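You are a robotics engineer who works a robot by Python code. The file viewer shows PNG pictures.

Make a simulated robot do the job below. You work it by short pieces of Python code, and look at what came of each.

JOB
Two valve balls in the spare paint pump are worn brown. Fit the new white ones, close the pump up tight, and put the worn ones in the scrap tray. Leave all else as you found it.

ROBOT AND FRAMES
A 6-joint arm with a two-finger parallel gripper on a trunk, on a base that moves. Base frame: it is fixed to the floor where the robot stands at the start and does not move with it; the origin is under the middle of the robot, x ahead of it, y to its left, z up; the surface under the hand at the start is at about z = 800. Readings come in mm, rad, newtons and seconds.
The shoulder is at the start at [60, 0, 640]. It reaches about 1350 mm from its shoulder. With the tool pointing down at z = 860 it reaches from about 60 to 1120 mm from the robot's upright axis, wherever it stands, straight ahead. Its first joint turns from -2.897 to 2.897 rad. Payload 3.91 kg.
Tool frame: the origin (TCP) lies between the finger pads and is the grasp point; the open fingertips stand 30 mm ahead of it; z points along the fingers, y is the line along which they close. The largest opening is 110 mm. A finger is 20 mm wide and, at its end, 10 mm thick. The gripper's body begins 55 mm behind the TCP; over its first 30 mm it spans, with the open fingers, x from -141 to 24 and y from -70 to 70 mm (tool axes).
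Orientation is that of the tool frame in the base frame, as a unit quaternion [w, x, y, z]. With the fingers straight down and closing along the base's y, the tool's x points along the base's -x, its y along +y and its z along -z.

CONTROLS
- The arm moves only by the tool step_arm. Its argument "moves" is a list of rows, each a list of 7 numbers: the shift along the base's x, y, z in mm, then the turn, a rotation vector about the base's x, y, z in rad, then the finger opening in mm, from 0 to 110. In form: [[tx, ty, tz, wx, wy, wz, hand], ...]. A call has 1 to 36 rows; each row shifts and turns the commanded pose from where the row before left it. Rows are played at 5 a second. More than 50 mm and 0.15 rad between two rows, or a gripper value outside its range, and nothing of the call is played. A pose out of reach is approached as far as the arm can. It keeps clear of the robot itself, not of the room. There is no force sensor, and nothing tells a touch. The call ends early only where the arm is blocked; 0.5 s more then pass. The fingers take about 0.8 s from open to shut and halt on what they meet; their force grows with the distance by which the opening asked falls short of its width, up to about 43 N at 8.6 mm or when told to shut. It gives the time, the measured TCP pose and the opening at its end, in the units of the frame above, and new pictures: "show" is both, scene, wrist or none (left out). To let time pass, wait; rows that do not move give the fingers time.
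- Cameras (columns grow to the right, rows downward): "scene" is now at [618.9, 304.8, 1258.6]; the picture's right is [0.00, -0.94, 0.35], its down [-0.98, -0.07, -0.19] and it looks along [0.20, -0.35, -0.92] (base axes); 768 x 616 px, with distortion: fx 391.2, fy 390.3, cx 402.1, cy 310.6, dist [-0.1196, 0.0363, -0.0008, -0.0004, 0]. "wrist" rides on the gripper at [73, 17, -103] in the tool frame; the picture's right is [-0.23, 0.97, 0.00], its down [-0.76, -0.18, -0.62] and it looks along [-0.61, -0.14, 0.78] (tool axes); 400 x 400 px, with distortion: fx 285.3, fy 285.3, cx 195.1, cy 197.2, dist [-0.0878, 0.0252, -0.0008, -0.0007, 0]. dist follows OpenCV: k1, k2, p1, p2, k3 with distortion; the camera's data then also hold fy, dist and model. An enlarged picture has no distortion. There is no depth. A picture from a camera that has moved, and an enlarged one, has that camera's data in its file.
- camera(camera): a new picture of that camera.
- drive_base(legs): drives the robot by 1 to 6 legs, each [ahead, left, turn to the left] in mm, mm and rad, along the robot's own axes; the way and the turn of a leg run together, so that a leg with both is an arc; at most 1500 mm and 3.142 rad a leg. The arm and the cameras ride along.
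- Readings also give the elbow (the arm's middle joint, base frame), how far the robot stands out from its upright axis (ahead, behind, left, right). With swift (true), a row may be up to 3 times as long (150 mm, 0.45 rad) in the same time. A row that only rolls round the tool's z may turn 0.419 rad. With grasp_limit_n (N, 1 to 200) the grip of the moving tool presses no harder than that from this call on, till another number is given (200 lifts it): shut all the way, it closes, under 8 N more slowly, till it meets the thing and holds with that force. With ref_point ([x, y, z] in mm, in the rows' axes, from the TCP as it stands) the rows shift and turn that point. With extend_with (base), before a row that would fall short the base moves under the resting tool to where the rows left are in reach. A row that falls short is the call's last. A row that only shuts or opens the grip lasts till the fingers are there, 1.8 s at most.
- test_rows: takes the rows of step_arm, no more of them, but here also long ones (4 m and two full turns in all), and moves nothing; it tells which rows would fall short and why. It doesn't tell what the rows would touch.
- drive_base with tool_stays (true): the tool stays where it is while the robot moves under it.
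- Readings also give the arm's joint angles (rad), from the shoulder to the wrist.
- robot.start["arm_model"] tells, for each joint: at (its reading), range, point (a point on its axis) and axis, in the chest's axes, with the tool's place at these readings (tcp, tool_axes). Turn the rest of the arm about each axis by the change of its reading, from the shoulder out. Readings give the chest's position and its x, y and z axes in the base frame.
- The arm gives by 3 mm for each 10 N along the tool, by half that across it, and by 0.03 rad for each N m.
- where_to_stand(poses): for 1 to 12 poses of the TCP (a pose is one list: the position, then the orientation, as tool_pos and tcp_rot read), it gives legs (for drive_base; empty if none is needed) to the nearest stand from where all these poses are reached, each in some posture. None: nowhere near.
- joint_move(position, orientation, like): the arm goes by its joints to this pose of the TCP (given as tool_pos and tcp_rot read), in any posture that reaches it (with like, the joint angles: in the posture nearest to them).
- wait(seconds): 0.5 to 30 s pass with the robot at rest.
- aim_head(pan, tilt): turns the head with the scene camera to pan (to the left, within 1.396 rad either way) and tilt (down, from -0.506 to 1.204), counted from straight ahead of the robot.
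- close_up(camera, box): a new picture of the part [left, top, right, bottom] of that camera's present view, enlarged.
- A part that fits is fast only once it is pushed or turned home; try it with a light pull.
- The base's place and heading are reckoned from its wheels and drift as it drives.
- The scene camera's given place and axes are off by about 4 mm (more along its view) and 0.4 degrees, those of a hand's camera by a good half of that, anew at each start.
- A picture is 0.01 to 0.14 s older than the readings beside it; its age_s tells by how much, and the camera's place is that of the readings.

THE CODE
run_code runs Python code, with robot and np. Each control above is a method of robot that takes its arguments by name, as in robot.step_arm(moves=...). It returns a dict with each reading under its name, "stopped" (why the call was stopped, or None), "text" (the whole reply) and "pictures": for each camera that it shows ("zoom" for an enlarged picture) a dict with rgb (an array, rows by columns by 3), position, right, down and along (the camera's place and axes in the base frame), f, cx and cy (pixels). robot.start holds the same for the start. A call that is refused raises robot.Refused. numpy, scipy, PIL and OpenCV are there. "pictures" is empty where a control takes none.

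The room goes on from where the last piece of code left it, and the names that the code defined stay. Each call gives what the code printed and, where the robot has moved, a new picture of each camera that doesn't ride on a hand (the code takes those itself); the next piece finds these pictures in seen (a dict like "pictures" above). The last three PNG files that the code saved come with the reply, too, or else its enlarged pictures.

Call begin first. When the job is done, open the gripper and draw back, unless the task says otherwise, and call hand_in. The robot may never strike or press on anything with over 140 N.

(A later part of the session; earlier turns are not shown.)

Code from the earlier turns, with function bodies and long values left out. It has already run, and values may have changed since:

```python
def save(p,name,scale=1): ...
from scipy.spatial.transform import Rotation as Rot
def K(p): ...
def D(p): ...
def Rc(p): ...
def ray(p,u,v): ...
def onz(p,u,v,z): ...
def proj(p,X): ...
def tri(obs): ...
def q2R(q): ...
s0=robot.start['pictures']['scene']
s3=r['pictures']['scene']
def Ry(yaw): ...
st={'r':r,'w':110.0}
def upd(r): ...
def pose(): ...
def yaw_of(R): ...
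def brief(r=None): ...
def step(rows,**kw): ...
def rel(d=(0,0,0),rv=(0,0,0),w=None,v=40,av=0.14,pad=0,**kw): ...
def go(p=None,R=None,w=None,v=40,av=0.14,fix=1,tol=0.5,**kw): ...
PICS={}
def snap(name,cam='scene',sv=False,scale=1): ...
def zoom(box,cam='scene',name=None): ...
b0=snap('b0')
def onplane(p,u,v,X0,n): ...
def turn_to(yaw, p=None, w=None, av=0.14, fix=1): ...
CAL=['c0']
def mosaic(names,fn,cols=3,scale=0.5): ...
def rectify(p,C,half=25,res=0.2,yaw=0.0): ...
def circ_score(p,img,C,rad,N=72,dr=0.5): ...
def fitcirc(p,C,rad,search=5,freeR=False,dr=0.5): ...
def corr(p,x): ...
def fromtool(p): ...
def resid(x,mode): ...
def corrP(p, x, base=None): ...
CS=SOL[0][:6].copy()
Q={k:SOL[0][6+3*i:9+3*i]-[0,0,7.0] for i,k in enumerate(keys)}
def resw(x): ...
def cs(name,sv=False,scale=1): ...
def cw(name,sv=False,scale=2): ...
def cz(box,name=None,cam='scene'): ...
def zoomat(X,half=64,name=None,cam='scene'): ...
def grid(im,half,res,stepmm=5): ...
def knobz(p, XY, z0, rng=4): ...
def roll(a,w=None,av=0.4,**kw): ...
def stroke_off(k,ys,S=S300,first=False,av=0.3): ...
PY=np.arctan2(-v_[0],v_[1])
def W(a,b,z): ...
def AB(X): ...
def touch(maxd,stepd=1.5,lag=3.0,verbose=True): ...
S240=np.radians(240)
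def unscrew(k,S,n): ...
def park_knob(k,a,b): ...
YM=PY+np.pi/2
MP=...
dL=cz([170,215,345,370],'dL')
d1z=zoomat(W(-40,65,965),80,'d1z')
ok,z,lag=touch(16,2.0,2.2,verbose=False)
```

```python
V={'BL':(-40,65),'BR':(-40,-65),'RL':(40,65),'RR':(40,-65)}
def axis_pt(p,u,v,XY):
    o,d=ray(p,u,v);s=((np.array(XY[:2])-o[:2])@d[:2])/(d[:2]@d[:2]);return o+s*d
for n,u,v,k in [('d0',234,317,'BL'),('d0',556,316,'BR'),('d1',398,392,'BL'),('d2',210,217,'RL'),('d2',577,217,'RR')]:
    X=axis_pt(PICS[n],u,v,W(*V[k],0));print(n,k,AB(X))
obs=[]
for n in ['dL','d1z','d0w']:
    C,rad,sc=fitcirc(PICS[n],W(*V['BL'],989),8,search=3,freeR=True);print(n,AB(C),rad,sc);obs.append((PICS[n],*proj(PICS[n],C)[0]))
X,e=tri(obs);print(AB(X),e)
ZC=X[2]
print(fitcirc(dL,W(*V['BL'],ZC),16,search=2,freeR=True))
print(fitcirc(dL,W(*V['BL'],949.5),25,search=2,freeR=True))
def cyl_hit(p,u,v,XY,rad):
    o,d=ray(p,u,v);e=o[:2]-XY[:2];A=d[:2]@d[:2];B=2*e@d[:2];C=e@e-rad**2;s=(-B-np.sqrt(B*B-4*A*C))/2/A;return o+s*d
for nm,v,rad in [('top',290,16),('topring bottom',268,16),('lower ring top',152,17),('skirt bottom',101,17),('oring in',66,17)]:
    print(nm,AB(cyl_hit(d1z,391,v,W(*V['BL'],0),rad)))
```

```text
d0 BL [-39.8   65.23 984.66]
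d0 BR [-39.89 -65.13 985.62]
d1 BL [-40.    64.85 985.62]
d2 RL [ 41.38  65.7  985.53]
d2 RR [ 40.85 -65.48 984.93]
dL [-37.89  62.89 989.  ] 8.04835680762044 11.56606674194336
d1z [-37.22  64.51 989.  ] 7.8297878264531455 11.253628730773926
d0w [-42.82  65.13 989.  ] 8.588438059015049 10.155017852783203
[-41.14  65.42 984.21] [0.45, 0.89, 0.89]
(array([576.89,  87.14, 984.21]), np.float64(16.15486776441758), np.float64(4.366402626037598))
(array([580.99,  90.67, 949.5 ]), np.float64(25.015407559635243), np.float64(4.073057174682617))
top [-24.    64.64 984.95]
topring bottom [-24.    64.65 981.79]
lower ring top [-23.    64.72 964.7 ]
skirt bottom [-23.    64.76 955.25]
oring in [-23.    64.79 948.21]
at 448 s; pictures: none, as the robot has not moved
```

```python
YV={'BL':YM-np.pi,'RR':YM}
k='BL'
turn_to(YV[k],W(*V[k],1060),w=50);brief()
e0=cs('e0')
C,rad,sc=fitcirc(e0,W(*V[k],985),8,search=3,freeR=True);print(AB(C),rad,sc)
go(W(*V[k],1020),YV[k],v=15,fix=1);brief()
e1=cs('e1',sv=True)
C,rad,sc=fitcirc(e1,W(*V[k],985),8,search=3,freeR=True);print(AB(C),rad,sc,AB(pose()[0]))
go(W(*V[k],989),YV[k],v=8,fix=1);brief();print(AB(pose()[0]))
e2=cs('e2');cw('w',sv=True)
```

```text
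t 452.0 pos [579.0, 89.7, 1059.1] yaw -1.389 z-axis [-0.006, -0.001, -1.0] w 50.3 q [-0.169, -0.117, 0.0, 1.712, 0.0, 1.548, 1.559] stopped None
[-40.67  64.14 985.  ] 8.297011878127996 11.23666763305664
t 453.4 pos [580.8, 87.1, 1019.5] yaw -1.389 z-axis [0.003, 0.0, -1.0] w 50.3 q [-0.168, -0.119, 0.0, 1.787, 0.0, 1.468, 1.555] stopped None
[-40.24  63.78 985.  ] 7.9543638337235505 9.448177337646484 [ -39.31   63.47 1019.5 ]
t 455.2 pos [580.6, 86.4, 987.6] yaw -1.389 z-axis [-0.007, -0.002, -1.0] w 50.3 q [-0.166, -0.115, 0.0, 1.84, 0.0, 1.421, 1.555] stopped None
[-39.63  62.82 987.6 ]
at 455 s; pictures: scene, e1.png, w.png
```

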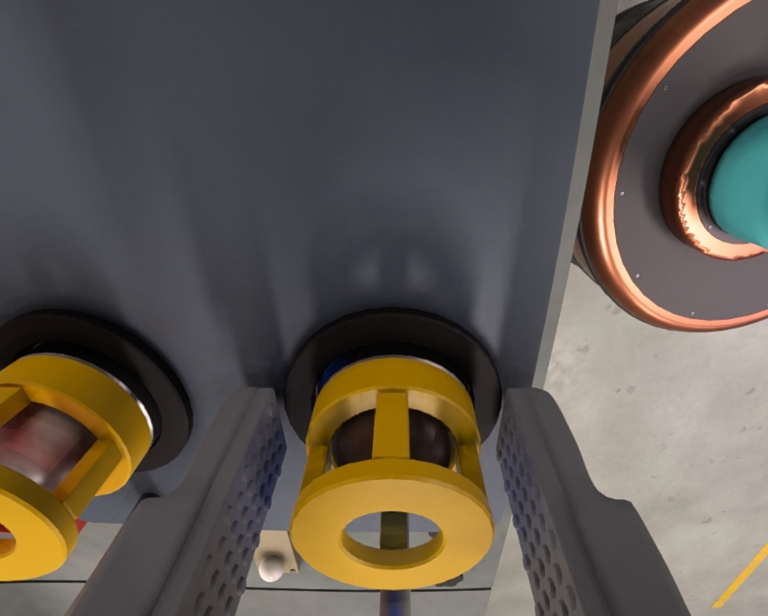

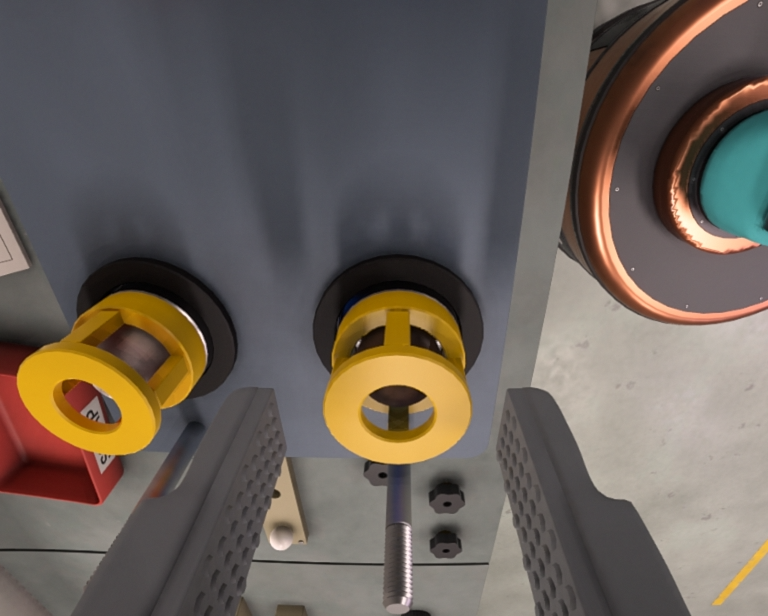

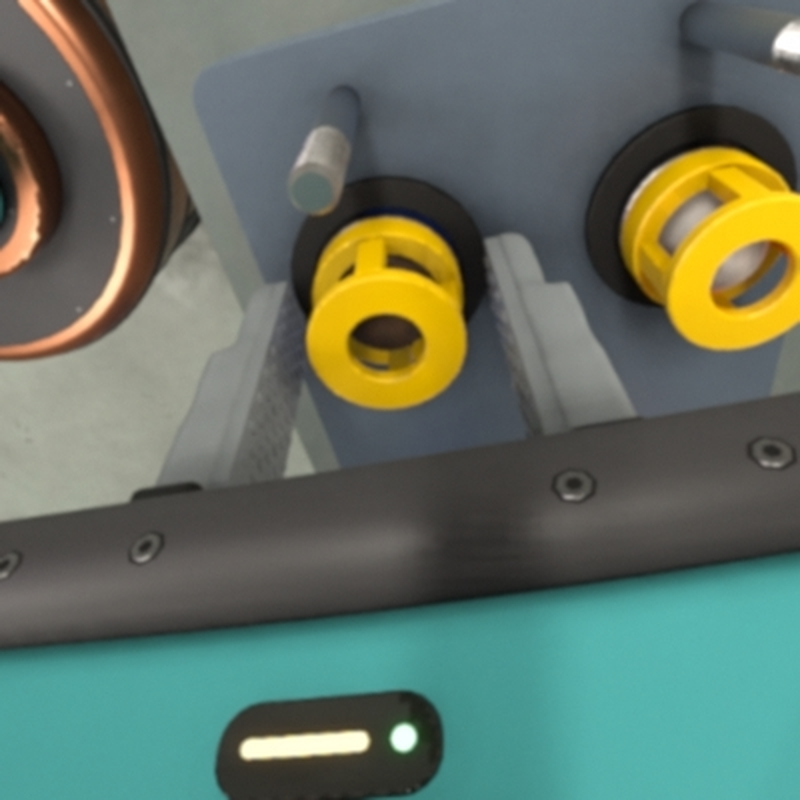

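```python
pl=[corrP(PICS[n],CS) for n in CAL+['f0']]+[p for n,p in PICS.items() if n in('g','g2','h1','h2','h3','pk','pkBR','pkRL','pkRR','pkB','pkR','mB0','mB1','mB2','mB3','mB4','mR0','mR1','mR3','d0','d1','d2','e0','e1','e2')]
tc=np.array([Rc(p).T@(p['tool'][0]-p['position']) for p in pl]);TC=tc.mean(0);print(TC,tc.std(0))
rc=Rot.from_matrix([Rc(p).T@p['tool'][1].as_matrix() for p in pl]);RC=rc.mean();print((rc*RC.inv()).as_rotvec().std(0).round(4).tolist())
def tcam(p=None):
    p=p or cs('_t')
    return p['position']+Rc(p)@TC, Rot.from_matrix(Rc(p))*RC
def fine(X,yaw=None,tol=0.4,n=4,axes=(1,1,1),verbose=False):
    for i in range(n):
        t,R=tcam();e=(np.array(X)-t)*np.array(axes)
        rv=np.zeros(3)
        if yaw is not None:
            rv=(Ry(yaw)*pose()[1].inv()).as_rotvec()
            if np.linalg.norm(rv)<0.005: rv*=0
        if verbose: print('  err',e,rv.round(4).tolist())
        if np.abs(e).max()<tol and np.linalg.norm(rv)<0.007: break
        rel(e*0.9,rv*0.8)
    t,R=tcam();return t
print(AB(tcam(e1)[0]),AB(tcam(e2)[0]))
t=fine(W(-40.1,64.3,989),YV['BL'],verbose=True);print(AB(t));brief()
```

```text
[-2.22 40.85 63.26] [0.47 0.65 0.48]
[0.001, 0.0014, 0.0012]
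[ -39.34   63.83 1020.27] [-39.84  63.14 988.48]
  err [-0.47  1.09  0.52] [0.0021, -0.0069, 0.0005]
  err [0.06 0.06 0.65] [-0.0, 0.0, 0.0]
  err [ 0.04 -0.05 -0.25] [-0.0, 0.0, 0.0]
[-40.13  64.35 989.25]
t 456.1 pos [580.1, 87.3, 989.4] yaw -1.389 z-axis [0.001, 0.002, -1.0] w 50.3 q [-0.168, -0.119, 0.0, 1.841, 0.0, 1.414, 1.557] stopped None
at 456 s; pictures: scene
```

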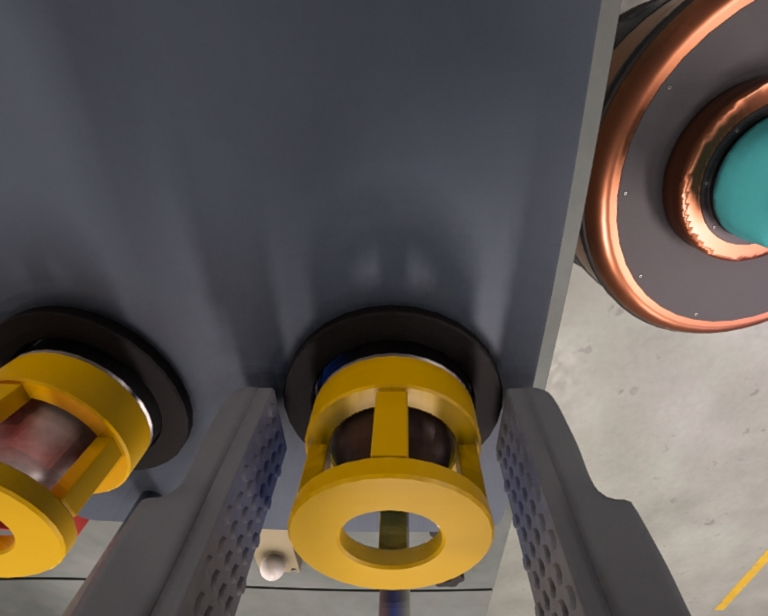

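```python
rel(w=0,grasp_limit_n=20,pad=3);brief()
e3=cs('e3',sv=True);CG={'BL':tcam(e3)};print(AB(CG['BL'][0]))
rel([0,0,6],v=3);brief()
rel([0,0,34],v=6);brief()
e4=cs('e4');cw('w',sv=True)
```

```text
t 457.6 pos [580.1, 87.0, 989.3] yaw -1.389 z-axis [-0.003, 0.005, -1.0] w 37.3 q [-0.166, -0.117, 0.0, 1.841, 0.005, 1.417, 1.553] stopped None
[-40.26  64.11 989.13]
t 458.4 pos [580.8, 87.7, 996.2] yaw -1.389 z-axis [-0.003, 0.005, -1.0] w 37.3 q [-0.166, -0.117, 0.0, 1.831, 0.005, 1.429, 1.553] stopped None
t 460.0 pos [578.9, 89.3, 1030.7] yaw -1.389 z-axis [-0.003, 0.005, -1.0] w 37.3 q [-0.166, -0.119, 0.0, 1.768, 0.005, 1.492, 1.555] stopped None
at 460 s; pictures: scene, e3.png, w.png
```

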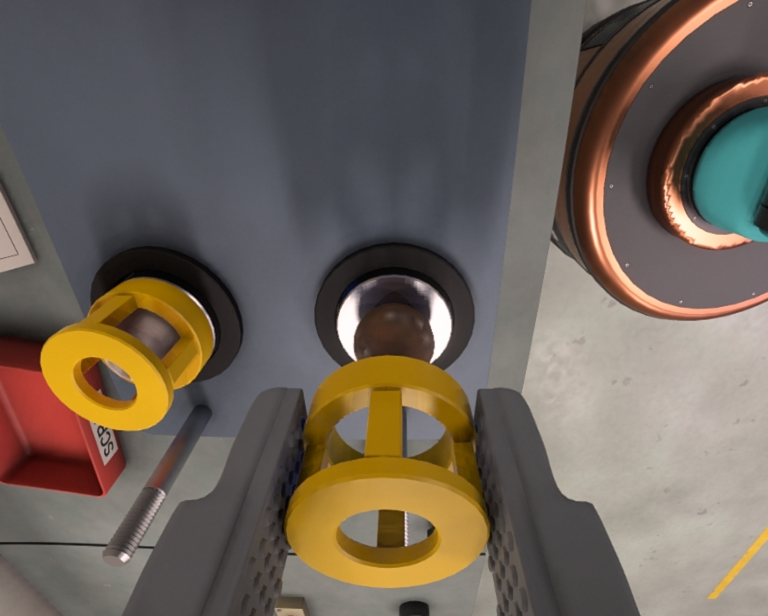

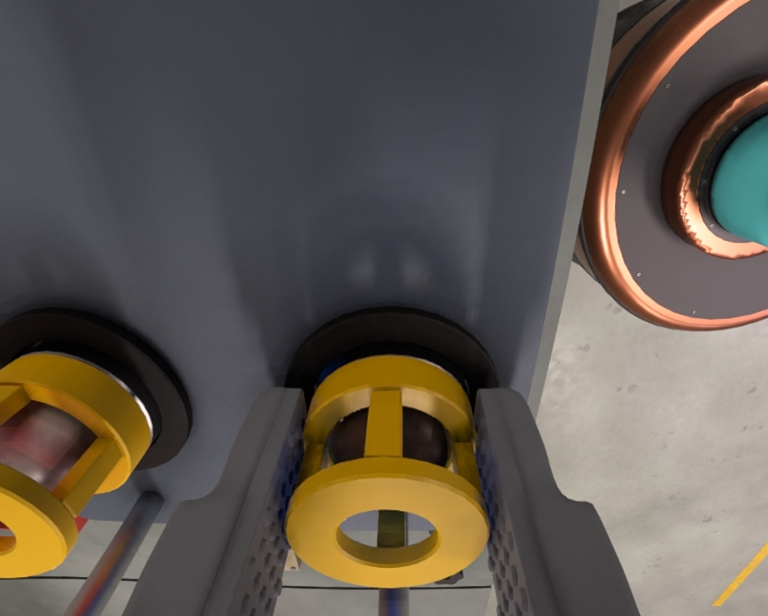

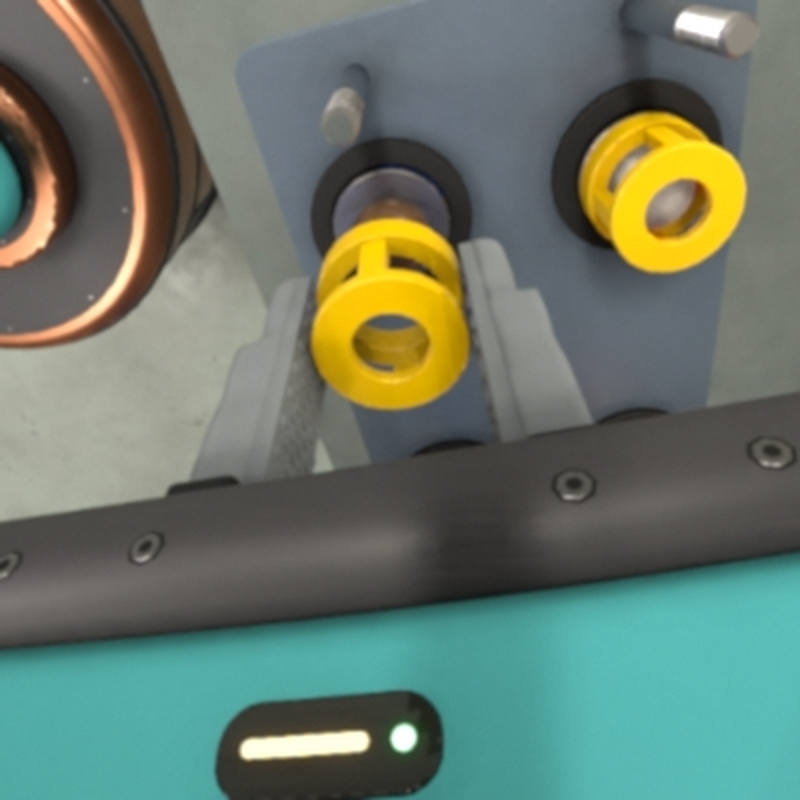

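```python
def set_down(a,b,yaw,ztouch,name,wopen=52):
    go(W(*AB(pose()[0])[:2],1085),yaw,fix=0)
    go(W(a,b,1085),yaw,fix=0)
    go(W(a,b,ztouch+45),yaw,fix=0)
    go(W(a,b,ztouch+6),yaw,v=15,fix=1)
    ok,z,lag=touch(14,1.5,1.8,verbose=False);print('touch',ok,z,lag)
    if not ok: return
    rel([0,0,lag-0.5]);T=tcam();rel(w=wopen);rel([0,0,60],v=15)
    cs(name,sv=True)
    return T
CP={}
CP['BL']=set_down(-15,400,YV['BL'],833,'pkc');print(AB(CP['BL'][0]))
go(W(-15,400,1085),YV['BL'],fix=0)
go(W(-40,65,1085),YV['BL'],fix=0)
go(W(-40,65,1030),YV['BL'],v=20,fix=1)
e5=cs('e5');e5z=zoomat(W(-40,65,960),70,'e5z');save(e5z,'e5z.png');e5w=cw('e5w',sv=True)
```

```text
touch True 831.3 3.099999999999909
[-13.39 399.87 831.08]
at 479 s; pictures: scene, pkc.png, e5z.png, e5w.png
```

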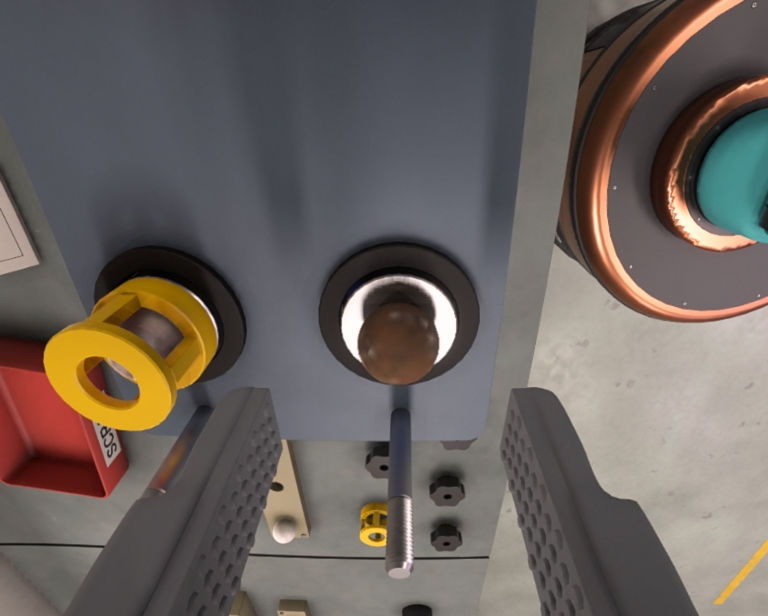

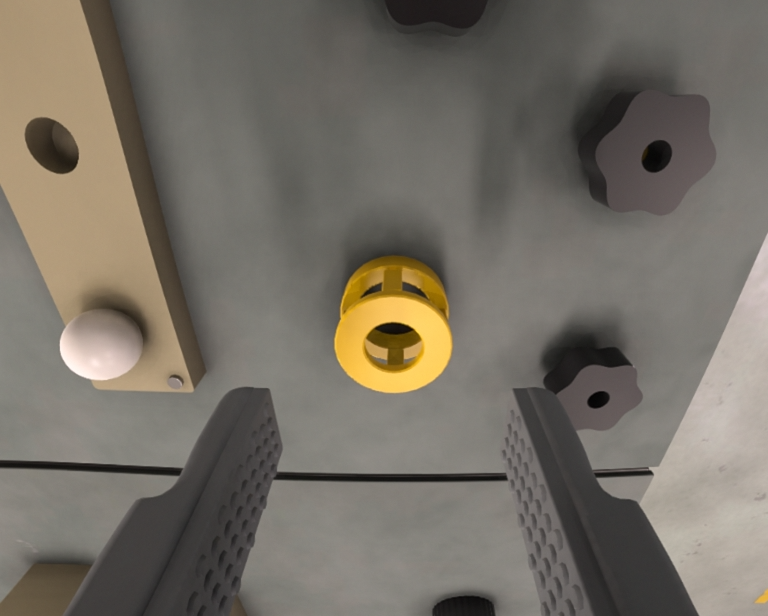

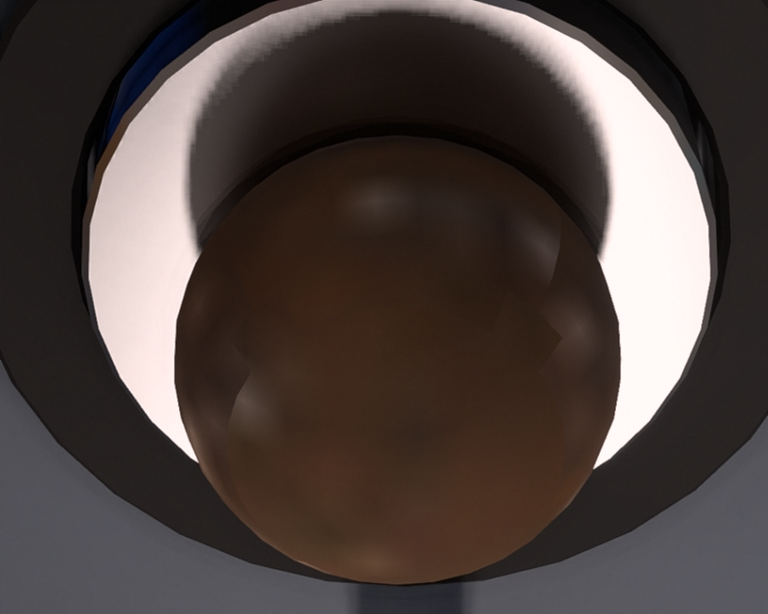

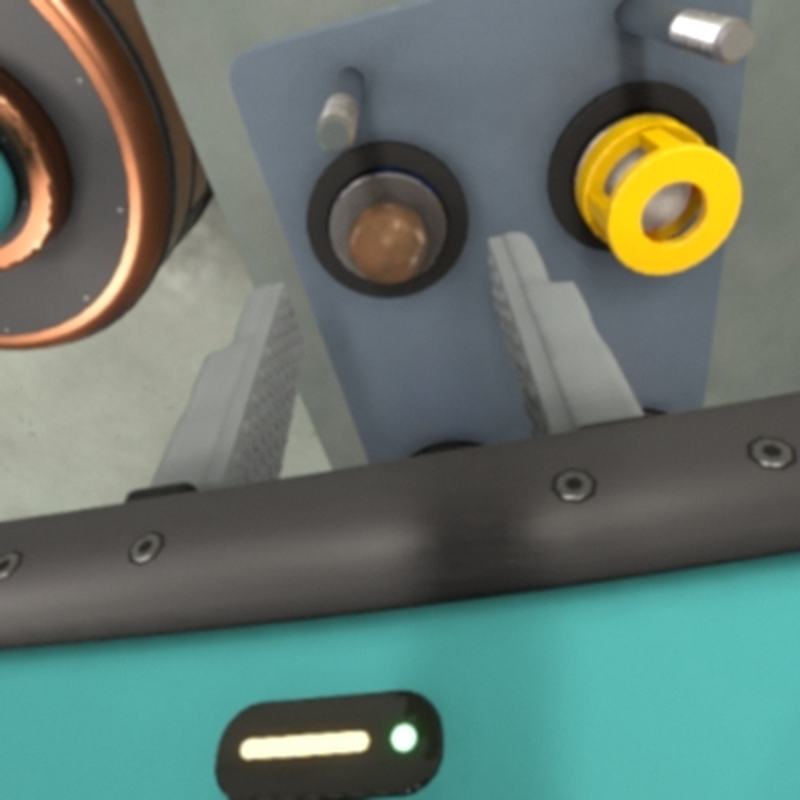

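```python
X=axis_pt(e5z,397.5,359.5,W(-40,65,0));print(AB(X))
d1_=ray(e5z,174,359)[1];d2_=ray(e5z,621,359)[1];ang=np.arccos(d1_@d2_)/2
print('dia',2*np.sin(ang)*np.linalg.norm(X-e5z['position']))
X2,e=tri([(e5z,397.5,359.5),(e5w,386/2,243/2)]);print(AB(X2),e)
print([ (AB(c[0]),c[1]) for c in [fitcirc(e5,W(-40,65,z),17,search=2,freeR=True) for z in (953,954,955,956)]])
print([ (AB(c[0]),c[1]) for c in [fitcirc(e5,W(-40,65,z),25,search=2,freeR=True) for z in (947,948,949)]])
for nm,obs in {'ballL':[(PICS['pkc'],102,344),(corrP(s0,CS),104,360),(corrP(s3,CS),192,272)],'ballR':[(PICS['d1'],174,72),(PICS['d2'],100,95),(corrP(s0,CS),300,335),(corrP(s3,CS),359,239)]}.items():
    X,e=tri(obs);print(nm,AB(X),e)
print([AB(onz(corrP(s3,CS),u,v,845)) for u,v in [(224,20),(367,17),(369,111),(222,111)]])
print(tri([(corrP(s3,CS),224,20),(corrP(s0,CS),181,109),(corrP(b0,CS),141,187)]))
```

```text
[-40.6   65.02 965.58]
dia 24.888569298724082
[-40.53  65.1  965.43] [0.07, 0.07]
[(array([-37.4 ,  65.99, 953.  ]), np.float64(16.384668608172873)), (array([-37.96,  66.  , 954.  ]), np.float64(16.886766461504763)), (array([-37.83,  65.28, 955.  ]), np.float64(16.578134109388504)), (array([-37.53,  64.22, 956.  ]), np.float64(15.935765268892991))]
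[(array([-41.32,  62.11, 947.  ]), np.float64(25.635176523731218)), (array([-41.86,  62.02, 948.  ]), np.float64(25.453456956427825)), (array([-39.28,  61.63, 949.  ]), np.float64(25.67488714865724))]
ballL [ 89.85 406.57 820.4 ] [0.59, 0.75, 0.5]
ballR [ 90.09 214.12 820.52] [0.59, 0.46, 0.42, 0.64]
[array([356.51, 317.09, 845.  ]), array([326.1 , 161.11, 845.  ]), array([217.91, 177.77, 845.  ]), array([251.28, 333.68, 845.  ])]
(array([922.32, 407.12, 845.39]), [1.31, 1.71, 0.68])
at 479 s; pictures: none, as the robot has not moved
```

```python
SEAT={'BL':W(-40.4,65.0,965.5)}
go(W(-40.4,65,989),YV['BL'],w=44,v=10,fix=0)
t=fine(W(-40.4,65,989),YV['BL']);print(AB(t))
rel(w=0,grasp_limit_n=15,pad=3);brief()
e6=cs('e6',sv=True)
rel([0,0,40],v=8);brief()
e7=cs('e7');e7z=zoomat(W(-40,65,955),70,'e7z');save(e7z,'e7z.png')
```

```text
[-40.83  64.83 988.91]
t 485.2 pos [579.2, 87.9, 988.7] yaw -1.389 z-axis [0.0, 0.0, -1.0] w 23.5 q [-0.168, -0.119, 0.0, 1.843, 0.002, 1.414, 1.559] stopped None
t 486.7 pos [578.9, 88.5, 1028.1] yaw -1.389 z-axis [0.0, -0.003, -1.0] w 23.5 q [-0.169, -0.122, 0.0, 1.773, 0.0, 1.487, 1.56] stopped None
at 487 s; pictures: scene, e6.png, e7z.png
```

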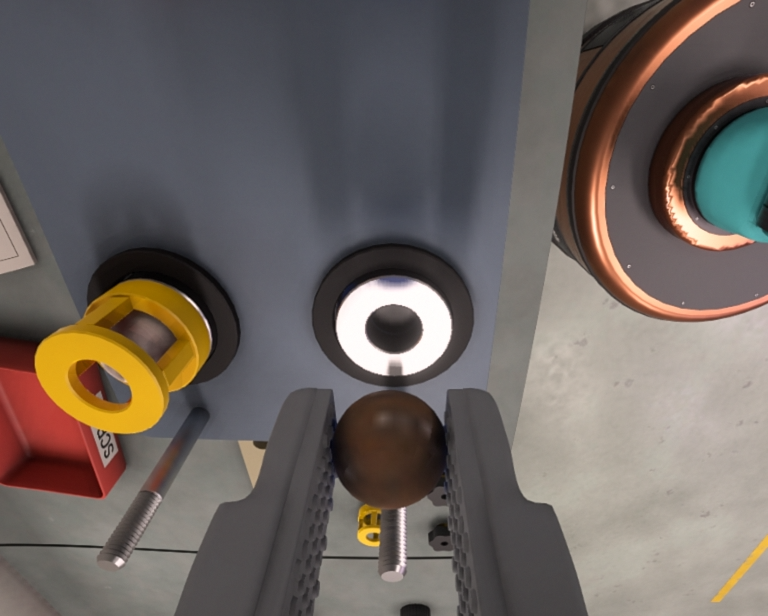

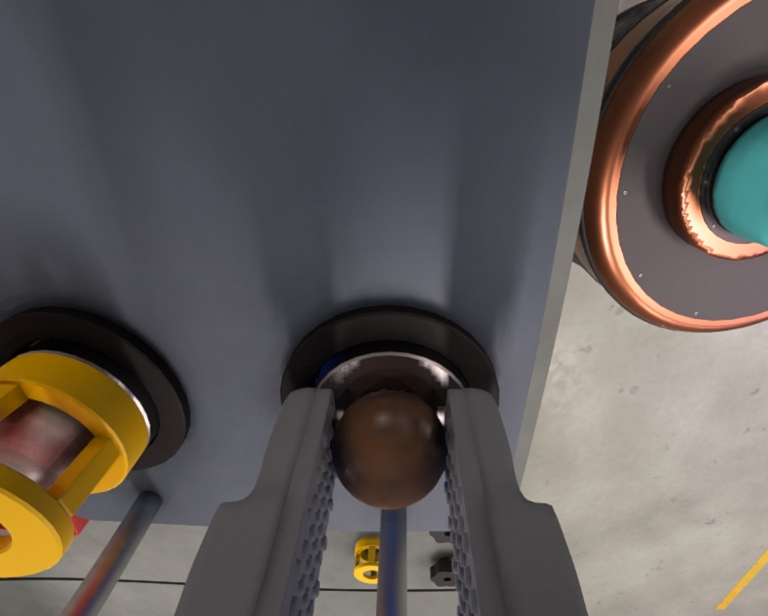

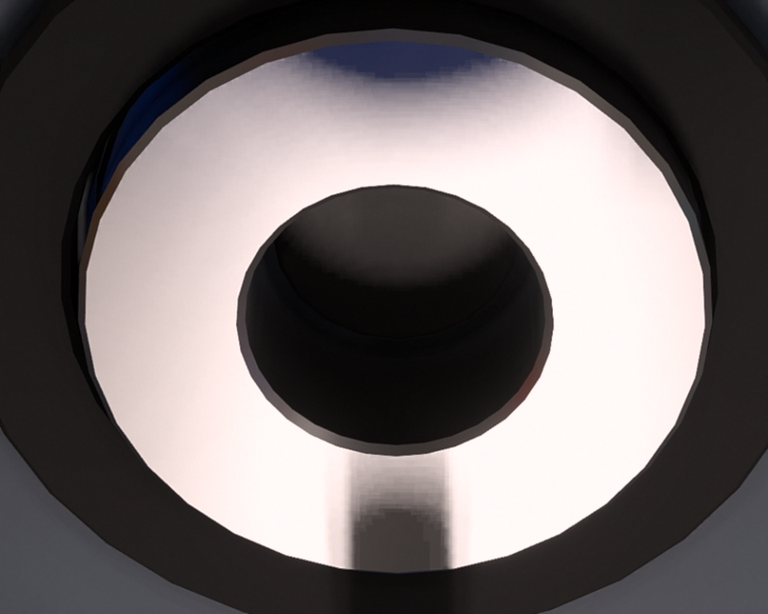

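```python
for z in (954,955,956): 
    C,rad,sc=fitcirc(e7z,W(-40,65,z),8.7,search=2,freeR=True,dr=0.25);print(AB(C),rad,sc)
go(W(-40,65,1085),YV['BL'],v=20,fix=0)
turn_to(PY,W(100,260,1085),fix=0)
go(W(280,265,1085),PY,v=30,fix=0)
go(W(280,265,950),PY,v=25,fix=0);brief()
t1=cs('t1');cw('w',sv=True)
```

```text
[-40.44  66.27 954.  ] 9.431903825225321 13.391385078430176
[-40.41  66.04 955.  ] 9.659959125032026 17.508731842041016
[-40.44  65.43 956.  ] 9.571888581406672 17.50977897644043
t 494.7 pos [861.3, 341.9, 948.6] yaw 0.178 z-axis [0.002, 0.002, -1.0] w 23.5 q [-0.405, 0.48, 0.0, 1.147, 0.0, 1.506, 0.227] stopped None
at 495 s; pictures: scene, w.png
```

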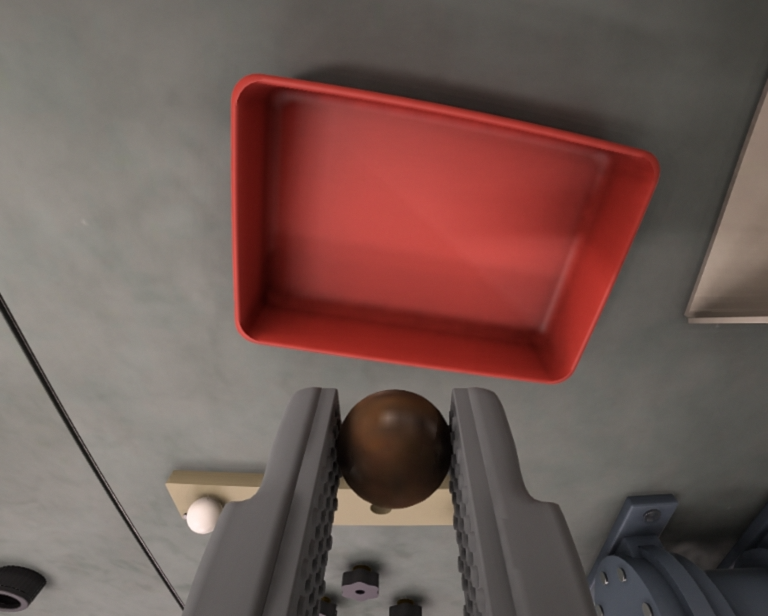

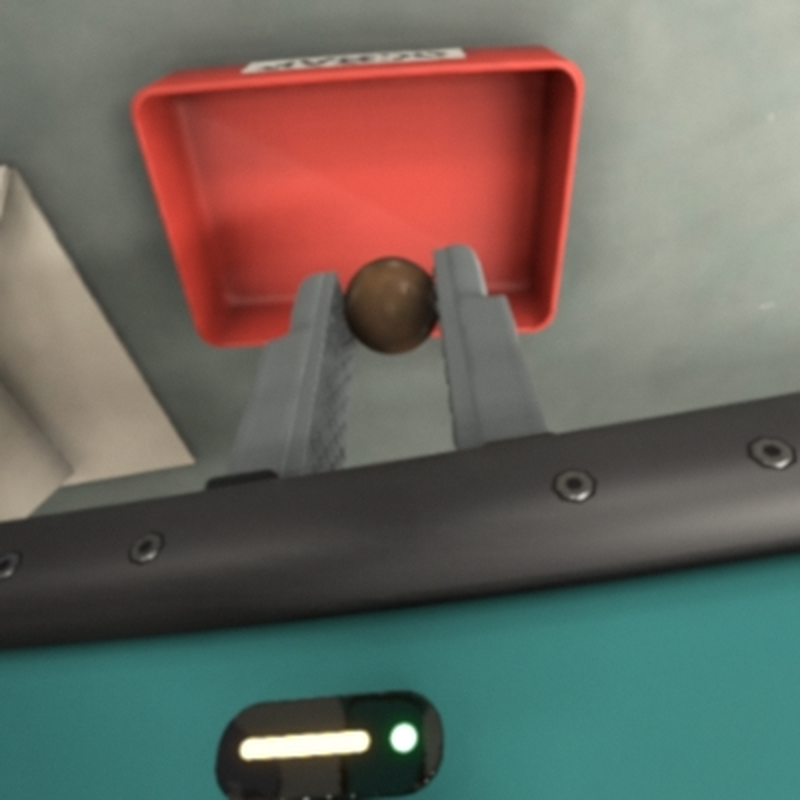

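```python
print([AB(onz(t1,u,v,845)) for u,v in [(236,76),(662,152),(568,384),(237,340)]])
go(W(288,268,880),PY,v=20,fix=0)
go(W(288,268,846),PY,v=10,fix=1);brief()
ok,z,lag=touch(12,1.5,1.5);print(ok,z,lag)
rel([0,0,max(lag,0)+0.3]);rel(w=40);rel([0,0,80],v=20)
t2=cs('t2')
```

```text
[array([358.39, 314.97, 845.  ]), array([335.3 , 169.28, 845.  ]), array([232.25, 184.23, 845.  ]), array([257.5 , 333.92, 845.  ])]
t 497.9 pos [863.8, 347.3, 846.1] yaw 0.178 z-axis [-0.0, 0.002, -1.0] w 23.5 q [-0.408, 0.506, 0.0, 1.293, 0.0, 1.337, 0.23] stopped None
  cmd 844.6 meas 845.9 [863.8 347.4]
  cmd 843.1 meas 845.5 [866.3 347.4]
True 845.5 2.3999999999999773
at 501 s; pictures: scene
```

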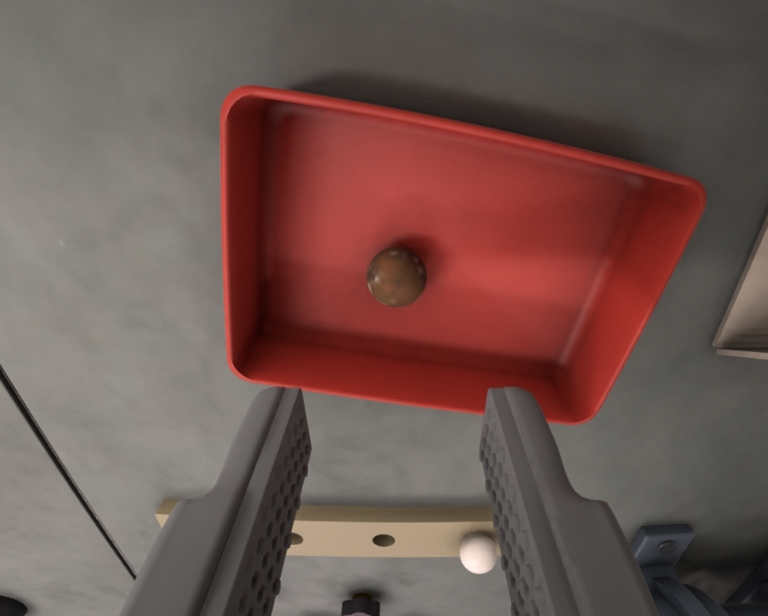

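```python
print([AB(onz(t2,u,v,845)) for u,v in [(224,86),(709,181),(592,426),(231,380)]])
print('deck',[AB(onz(PICS['d2'],u,v,946.5)) for u,v in [(103,118),(690,116),(612,396),(183,397)]])
YB=PY+0.4
go(W(200,240,1000),YB,fix=0)
go(W(90.1,214.1,1000),YB,fix=0)
go(W(90.1,214.1,885),YB,w=44,v=20,fix=1);brief()
n1=cs('n1');n1z=zoomat(W(90.1,214.1,820.5),64,'n1z');save(n1z,'n1z.png');n1w=cw('n1w',sv=True)
```

```text
[array([359.  , 315.37, 845.  ]), array([335.22, 170.83, 845.  ]), array([232.62, 184.59, 845.  ]), array([257.74, 333.31, 845.  ])]
deck [array([ 75.64, 124.33, 946.5 ]), array([  75.82, -125.24,  946.5 ]), array([ -76.67, -128.59,  946.5 ]), array([-77.09, 129.25, 946.5 ])]
t 507.8 pos [679.8, 259.1, 887.3] yaw 0.582 z-axis [0.007, -0.002, -1.0] w 43.3 q [-0.396, 0.148, 0.0, 1.737, -0.005, 1.246, -0.185] stopped None
at 508 s; pictures: scene, n1z.png, n1w.png
```

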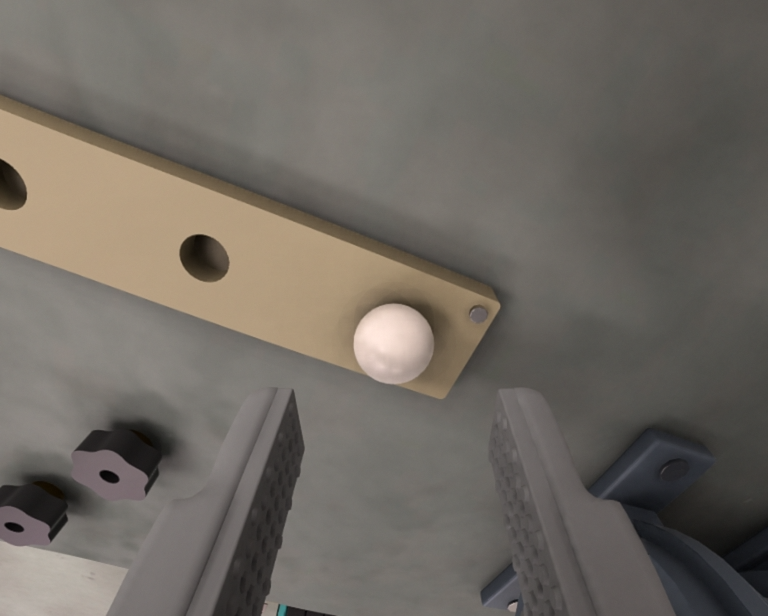

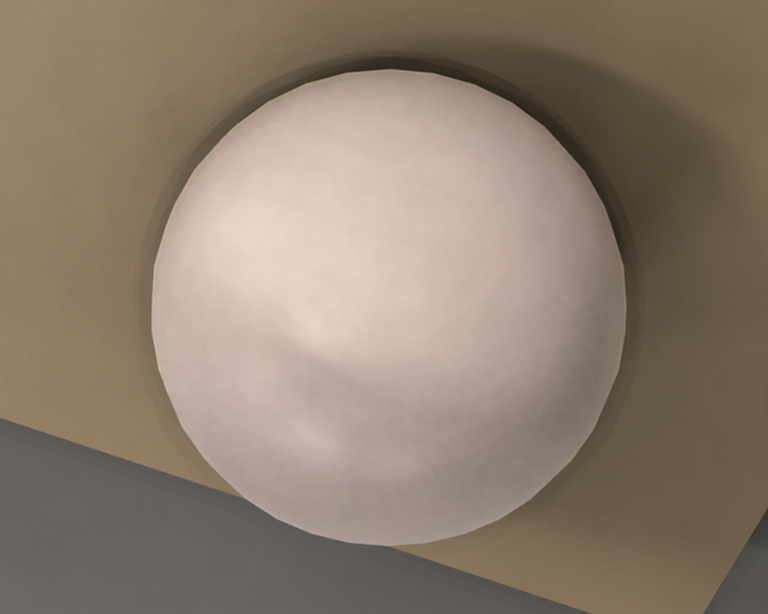

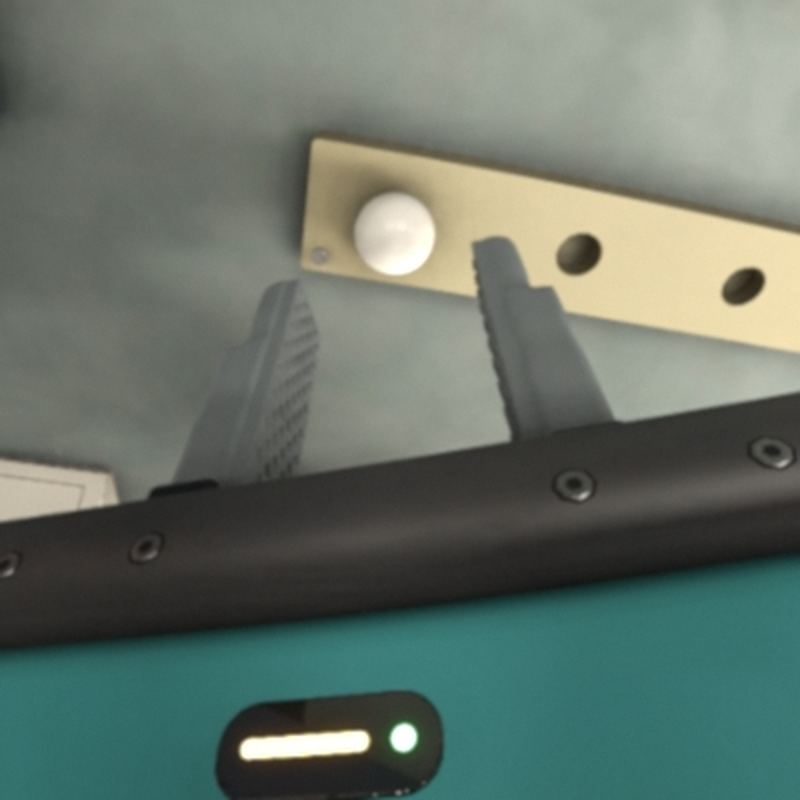

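```python
X,e=tri([(n1z,389,307),(n1w,395/2-.25,233/2-.25)]);print(AB(X),e)
ang=np.arccos(ray(n1z,151,307)[1]@ray(n1z,627,307)[1])/2;print('dia',2*np.sin(ang)*np.linalg.norm(X-n1z['position']))
T=X+[0,0,23.5]
go(T,YB,v=10,fix=0);t=fine(T,YB);print(AB(t))
rel(w=0,grasp_limit_n=15,pad=3);brief()
n2=cs('n2')
rel([0,0,40],v=10);brief()
n3=cs('n3');n3w=cw('n3w',sv=True)
```

```text
[ 89.2  214.84 819.47] [0.97, 0.97]
dia 25.147376075794444
[ 89.38 213.92 843.01]
t 513.7 pos [679.9, 259.4, 843.4] yaw 0.584 z-axis [0.004, 0.001, -1.0] w 23.6 q [-0.396, 0.166, 0.0, 1.796, -0.002, 1.173, -0.187] stopped None
t 515.1 pos [680.4, 258.1, 881.7] yaw 0.584 z-axis [0.004, 0.001, -1.0] w 23.6 q [-0.396, 0.147, 0.0, 1.747, -0.002, 1.241, -0.187] stopped None
at 515 s; pictures: scene, n3w.png
```

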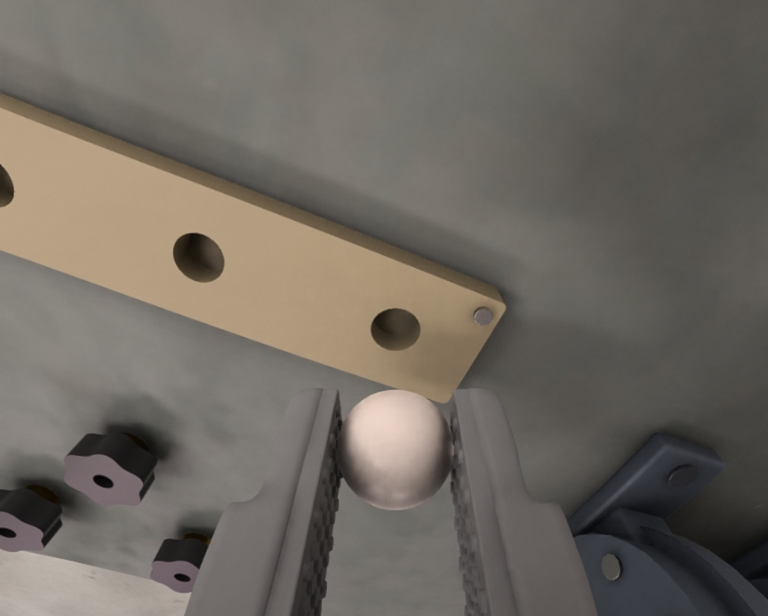

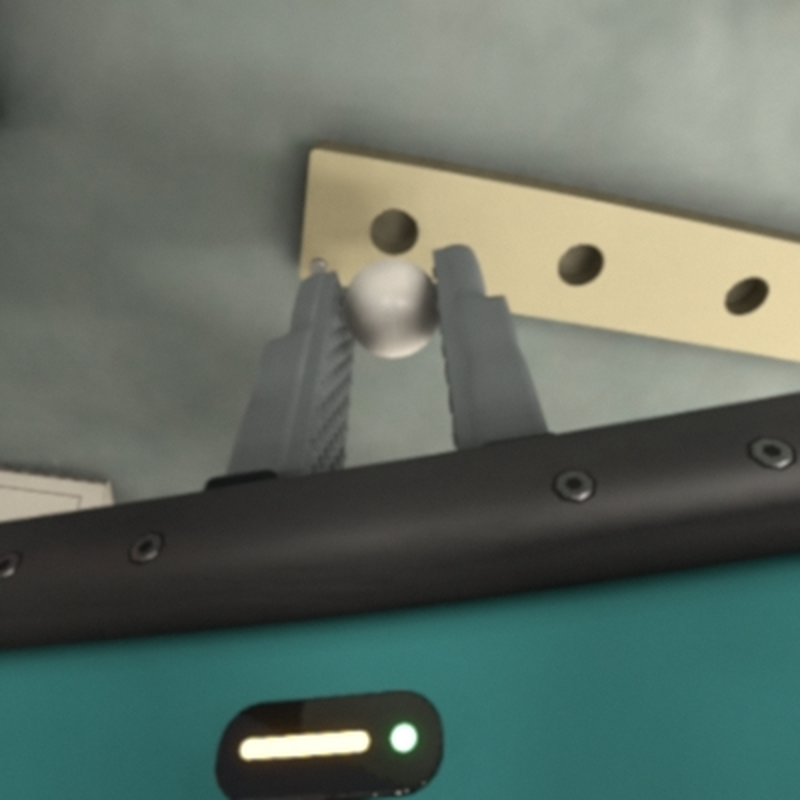

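```python
go(W(90,214,1085),YB,v=30,fix=0)
turn_to(YV['BL'],W(-40.4,65,1085),fix=0)
go(W(-40.4,65,1010),YV['BL'],v=20,fix=0)
t=fine(W(-40.4,65,1000),YV['BL']);print(AB(t))
n4=cs('n4',sv=True)
rel([0,0,-9],v=4)
t=fine(W(-40.4,65,989.3),YV['BL'],n=3);print(AB(t))
n5=cs('n5')
```

```text
[ -40.86   64.45 1000.73]
[-40.91  64.75 988.93]
at 528 s; pictures: scene, n4.png
```

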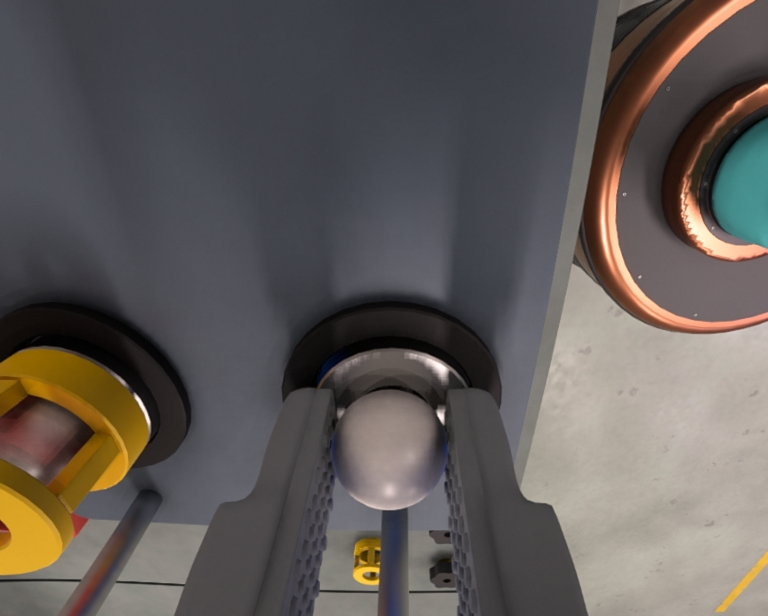

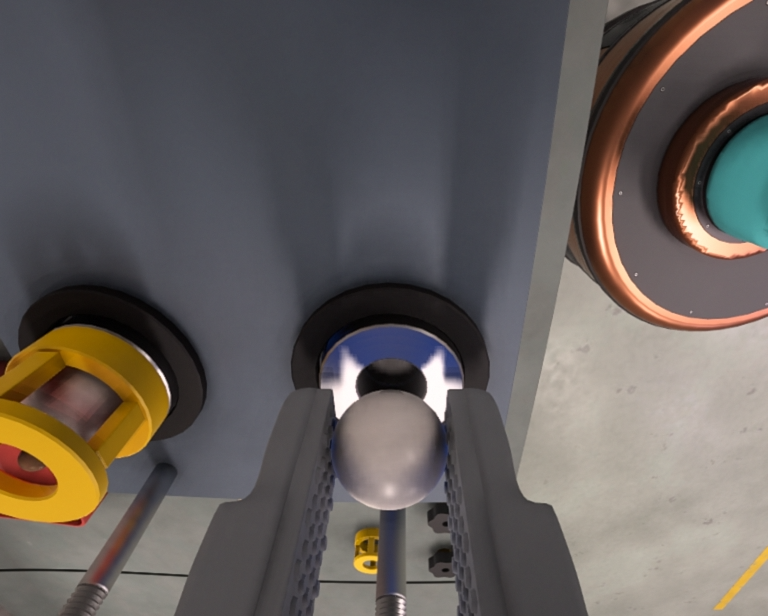

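```python
rel(w=30);rel(w=44);rel([0,0,41],v=10)
n6=cs('n6');n6z=zoomat(W(-40,65,960),70,'n6z');save(n6z,'n6z.png')
go(W(-40,65,1085),YV['BL'],fix=0)
T=CP['BL'][0]
go([T[0],T[1],1085],YV['BL'],w=52,fix=0)
go(T+[0,0,40],YV['BL'],fix=1)
c1=cs('c1_')
C,rad,sc=fitcirc(c1,T+[0,0,-4.1],8,search=3,freeR=True);print(AB(C),rad,sc,AB(T))
```

```text
[-15.76 398.19 826.98] 8.08251711706957 1.2566355466842651 [-13.39 399.87 831.08]
at 536 s; pictures: scene, n6z.png
```

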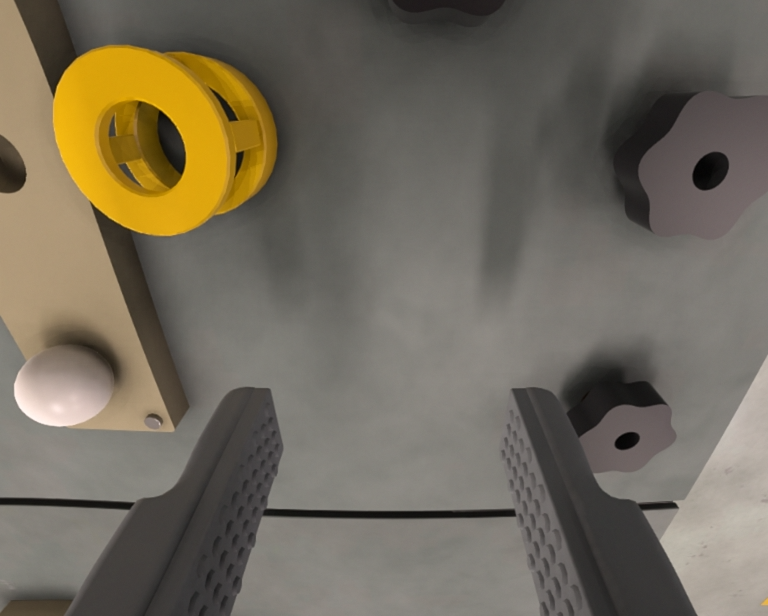

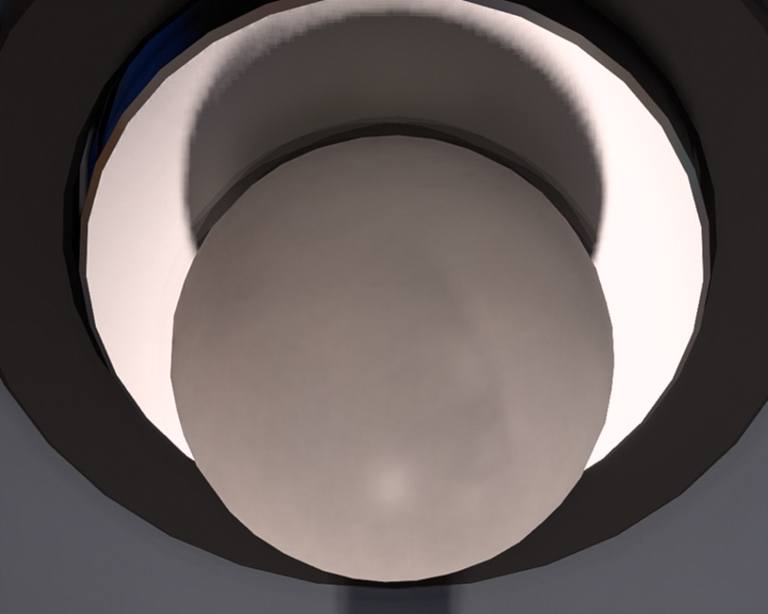

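```python
brief();print(st['r']['text'])
c1w=cw('c1_w',sv=True)
c1z=cz([30,20,310,260],'c1_z');save(c1z,'c1z.png')
pts=[(55,122),(120,46),(231,160),(168,236)]
for z in (827,840,850,860):
    X=np.array([onz(c1,u,v,z) for u,v in pts]);print(z,AB(X.mean(0)),np.linalg.norm(X[0]-X[2]),np.linalg.norm(X[1]-X[3]))
save(n6,'n6.png')
```

```text
t 536.3 pos [546.3, 421.8, 872.8] yaw -1.391 z-axis [-0.003, 0.003, -1.0] w 51.7 q [-0.712, 0.108, 0.0, 1.813, 0.003, 1.215, 2.101] stopped None
t: 536.3
tool_pos: [546.3, 421.8, 872.8]
tcp_rot: [-0.002, 0.641, 0.768, 0.0]
width: 51.7
joint angles: [-0.712, 0.108, 0.0, 1.813, 0.003, 1.215, 2.101]
elbow: [144.5, 72.3, 1224.6]
joints allow a turn about the tool's z of: [0.873, -5.061]
robot x, y, heading: [-1.3, 1.8, 0.0]
stands out: [615.0, 305.0, 522.0, 305.0]
chest position: [61.1, 0.8, 639.6]
chest axes: [[1.0, 0.0, -0.0028], [0.0, 1.0, -0.0015], [0.0028, 0.0015, 1.0]]
head pan, tilt: [-0.002, 0.497]
827 [ 37.28 338.08 827.  ] 36.19338725224847 36.46515103459712
840 [ 28.95 337.08 840.  ] 30.35738452419261 30.585327755452358
850 [ 22.54 336.31 850.  ] 25.86815165645745 26.06238677149484
860 [ 16.12 335.55 860.  ] 21.378918788722405 21.539445787537296
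at 536 s; pictures: c1_w.png, c1z.png, n6.png
```

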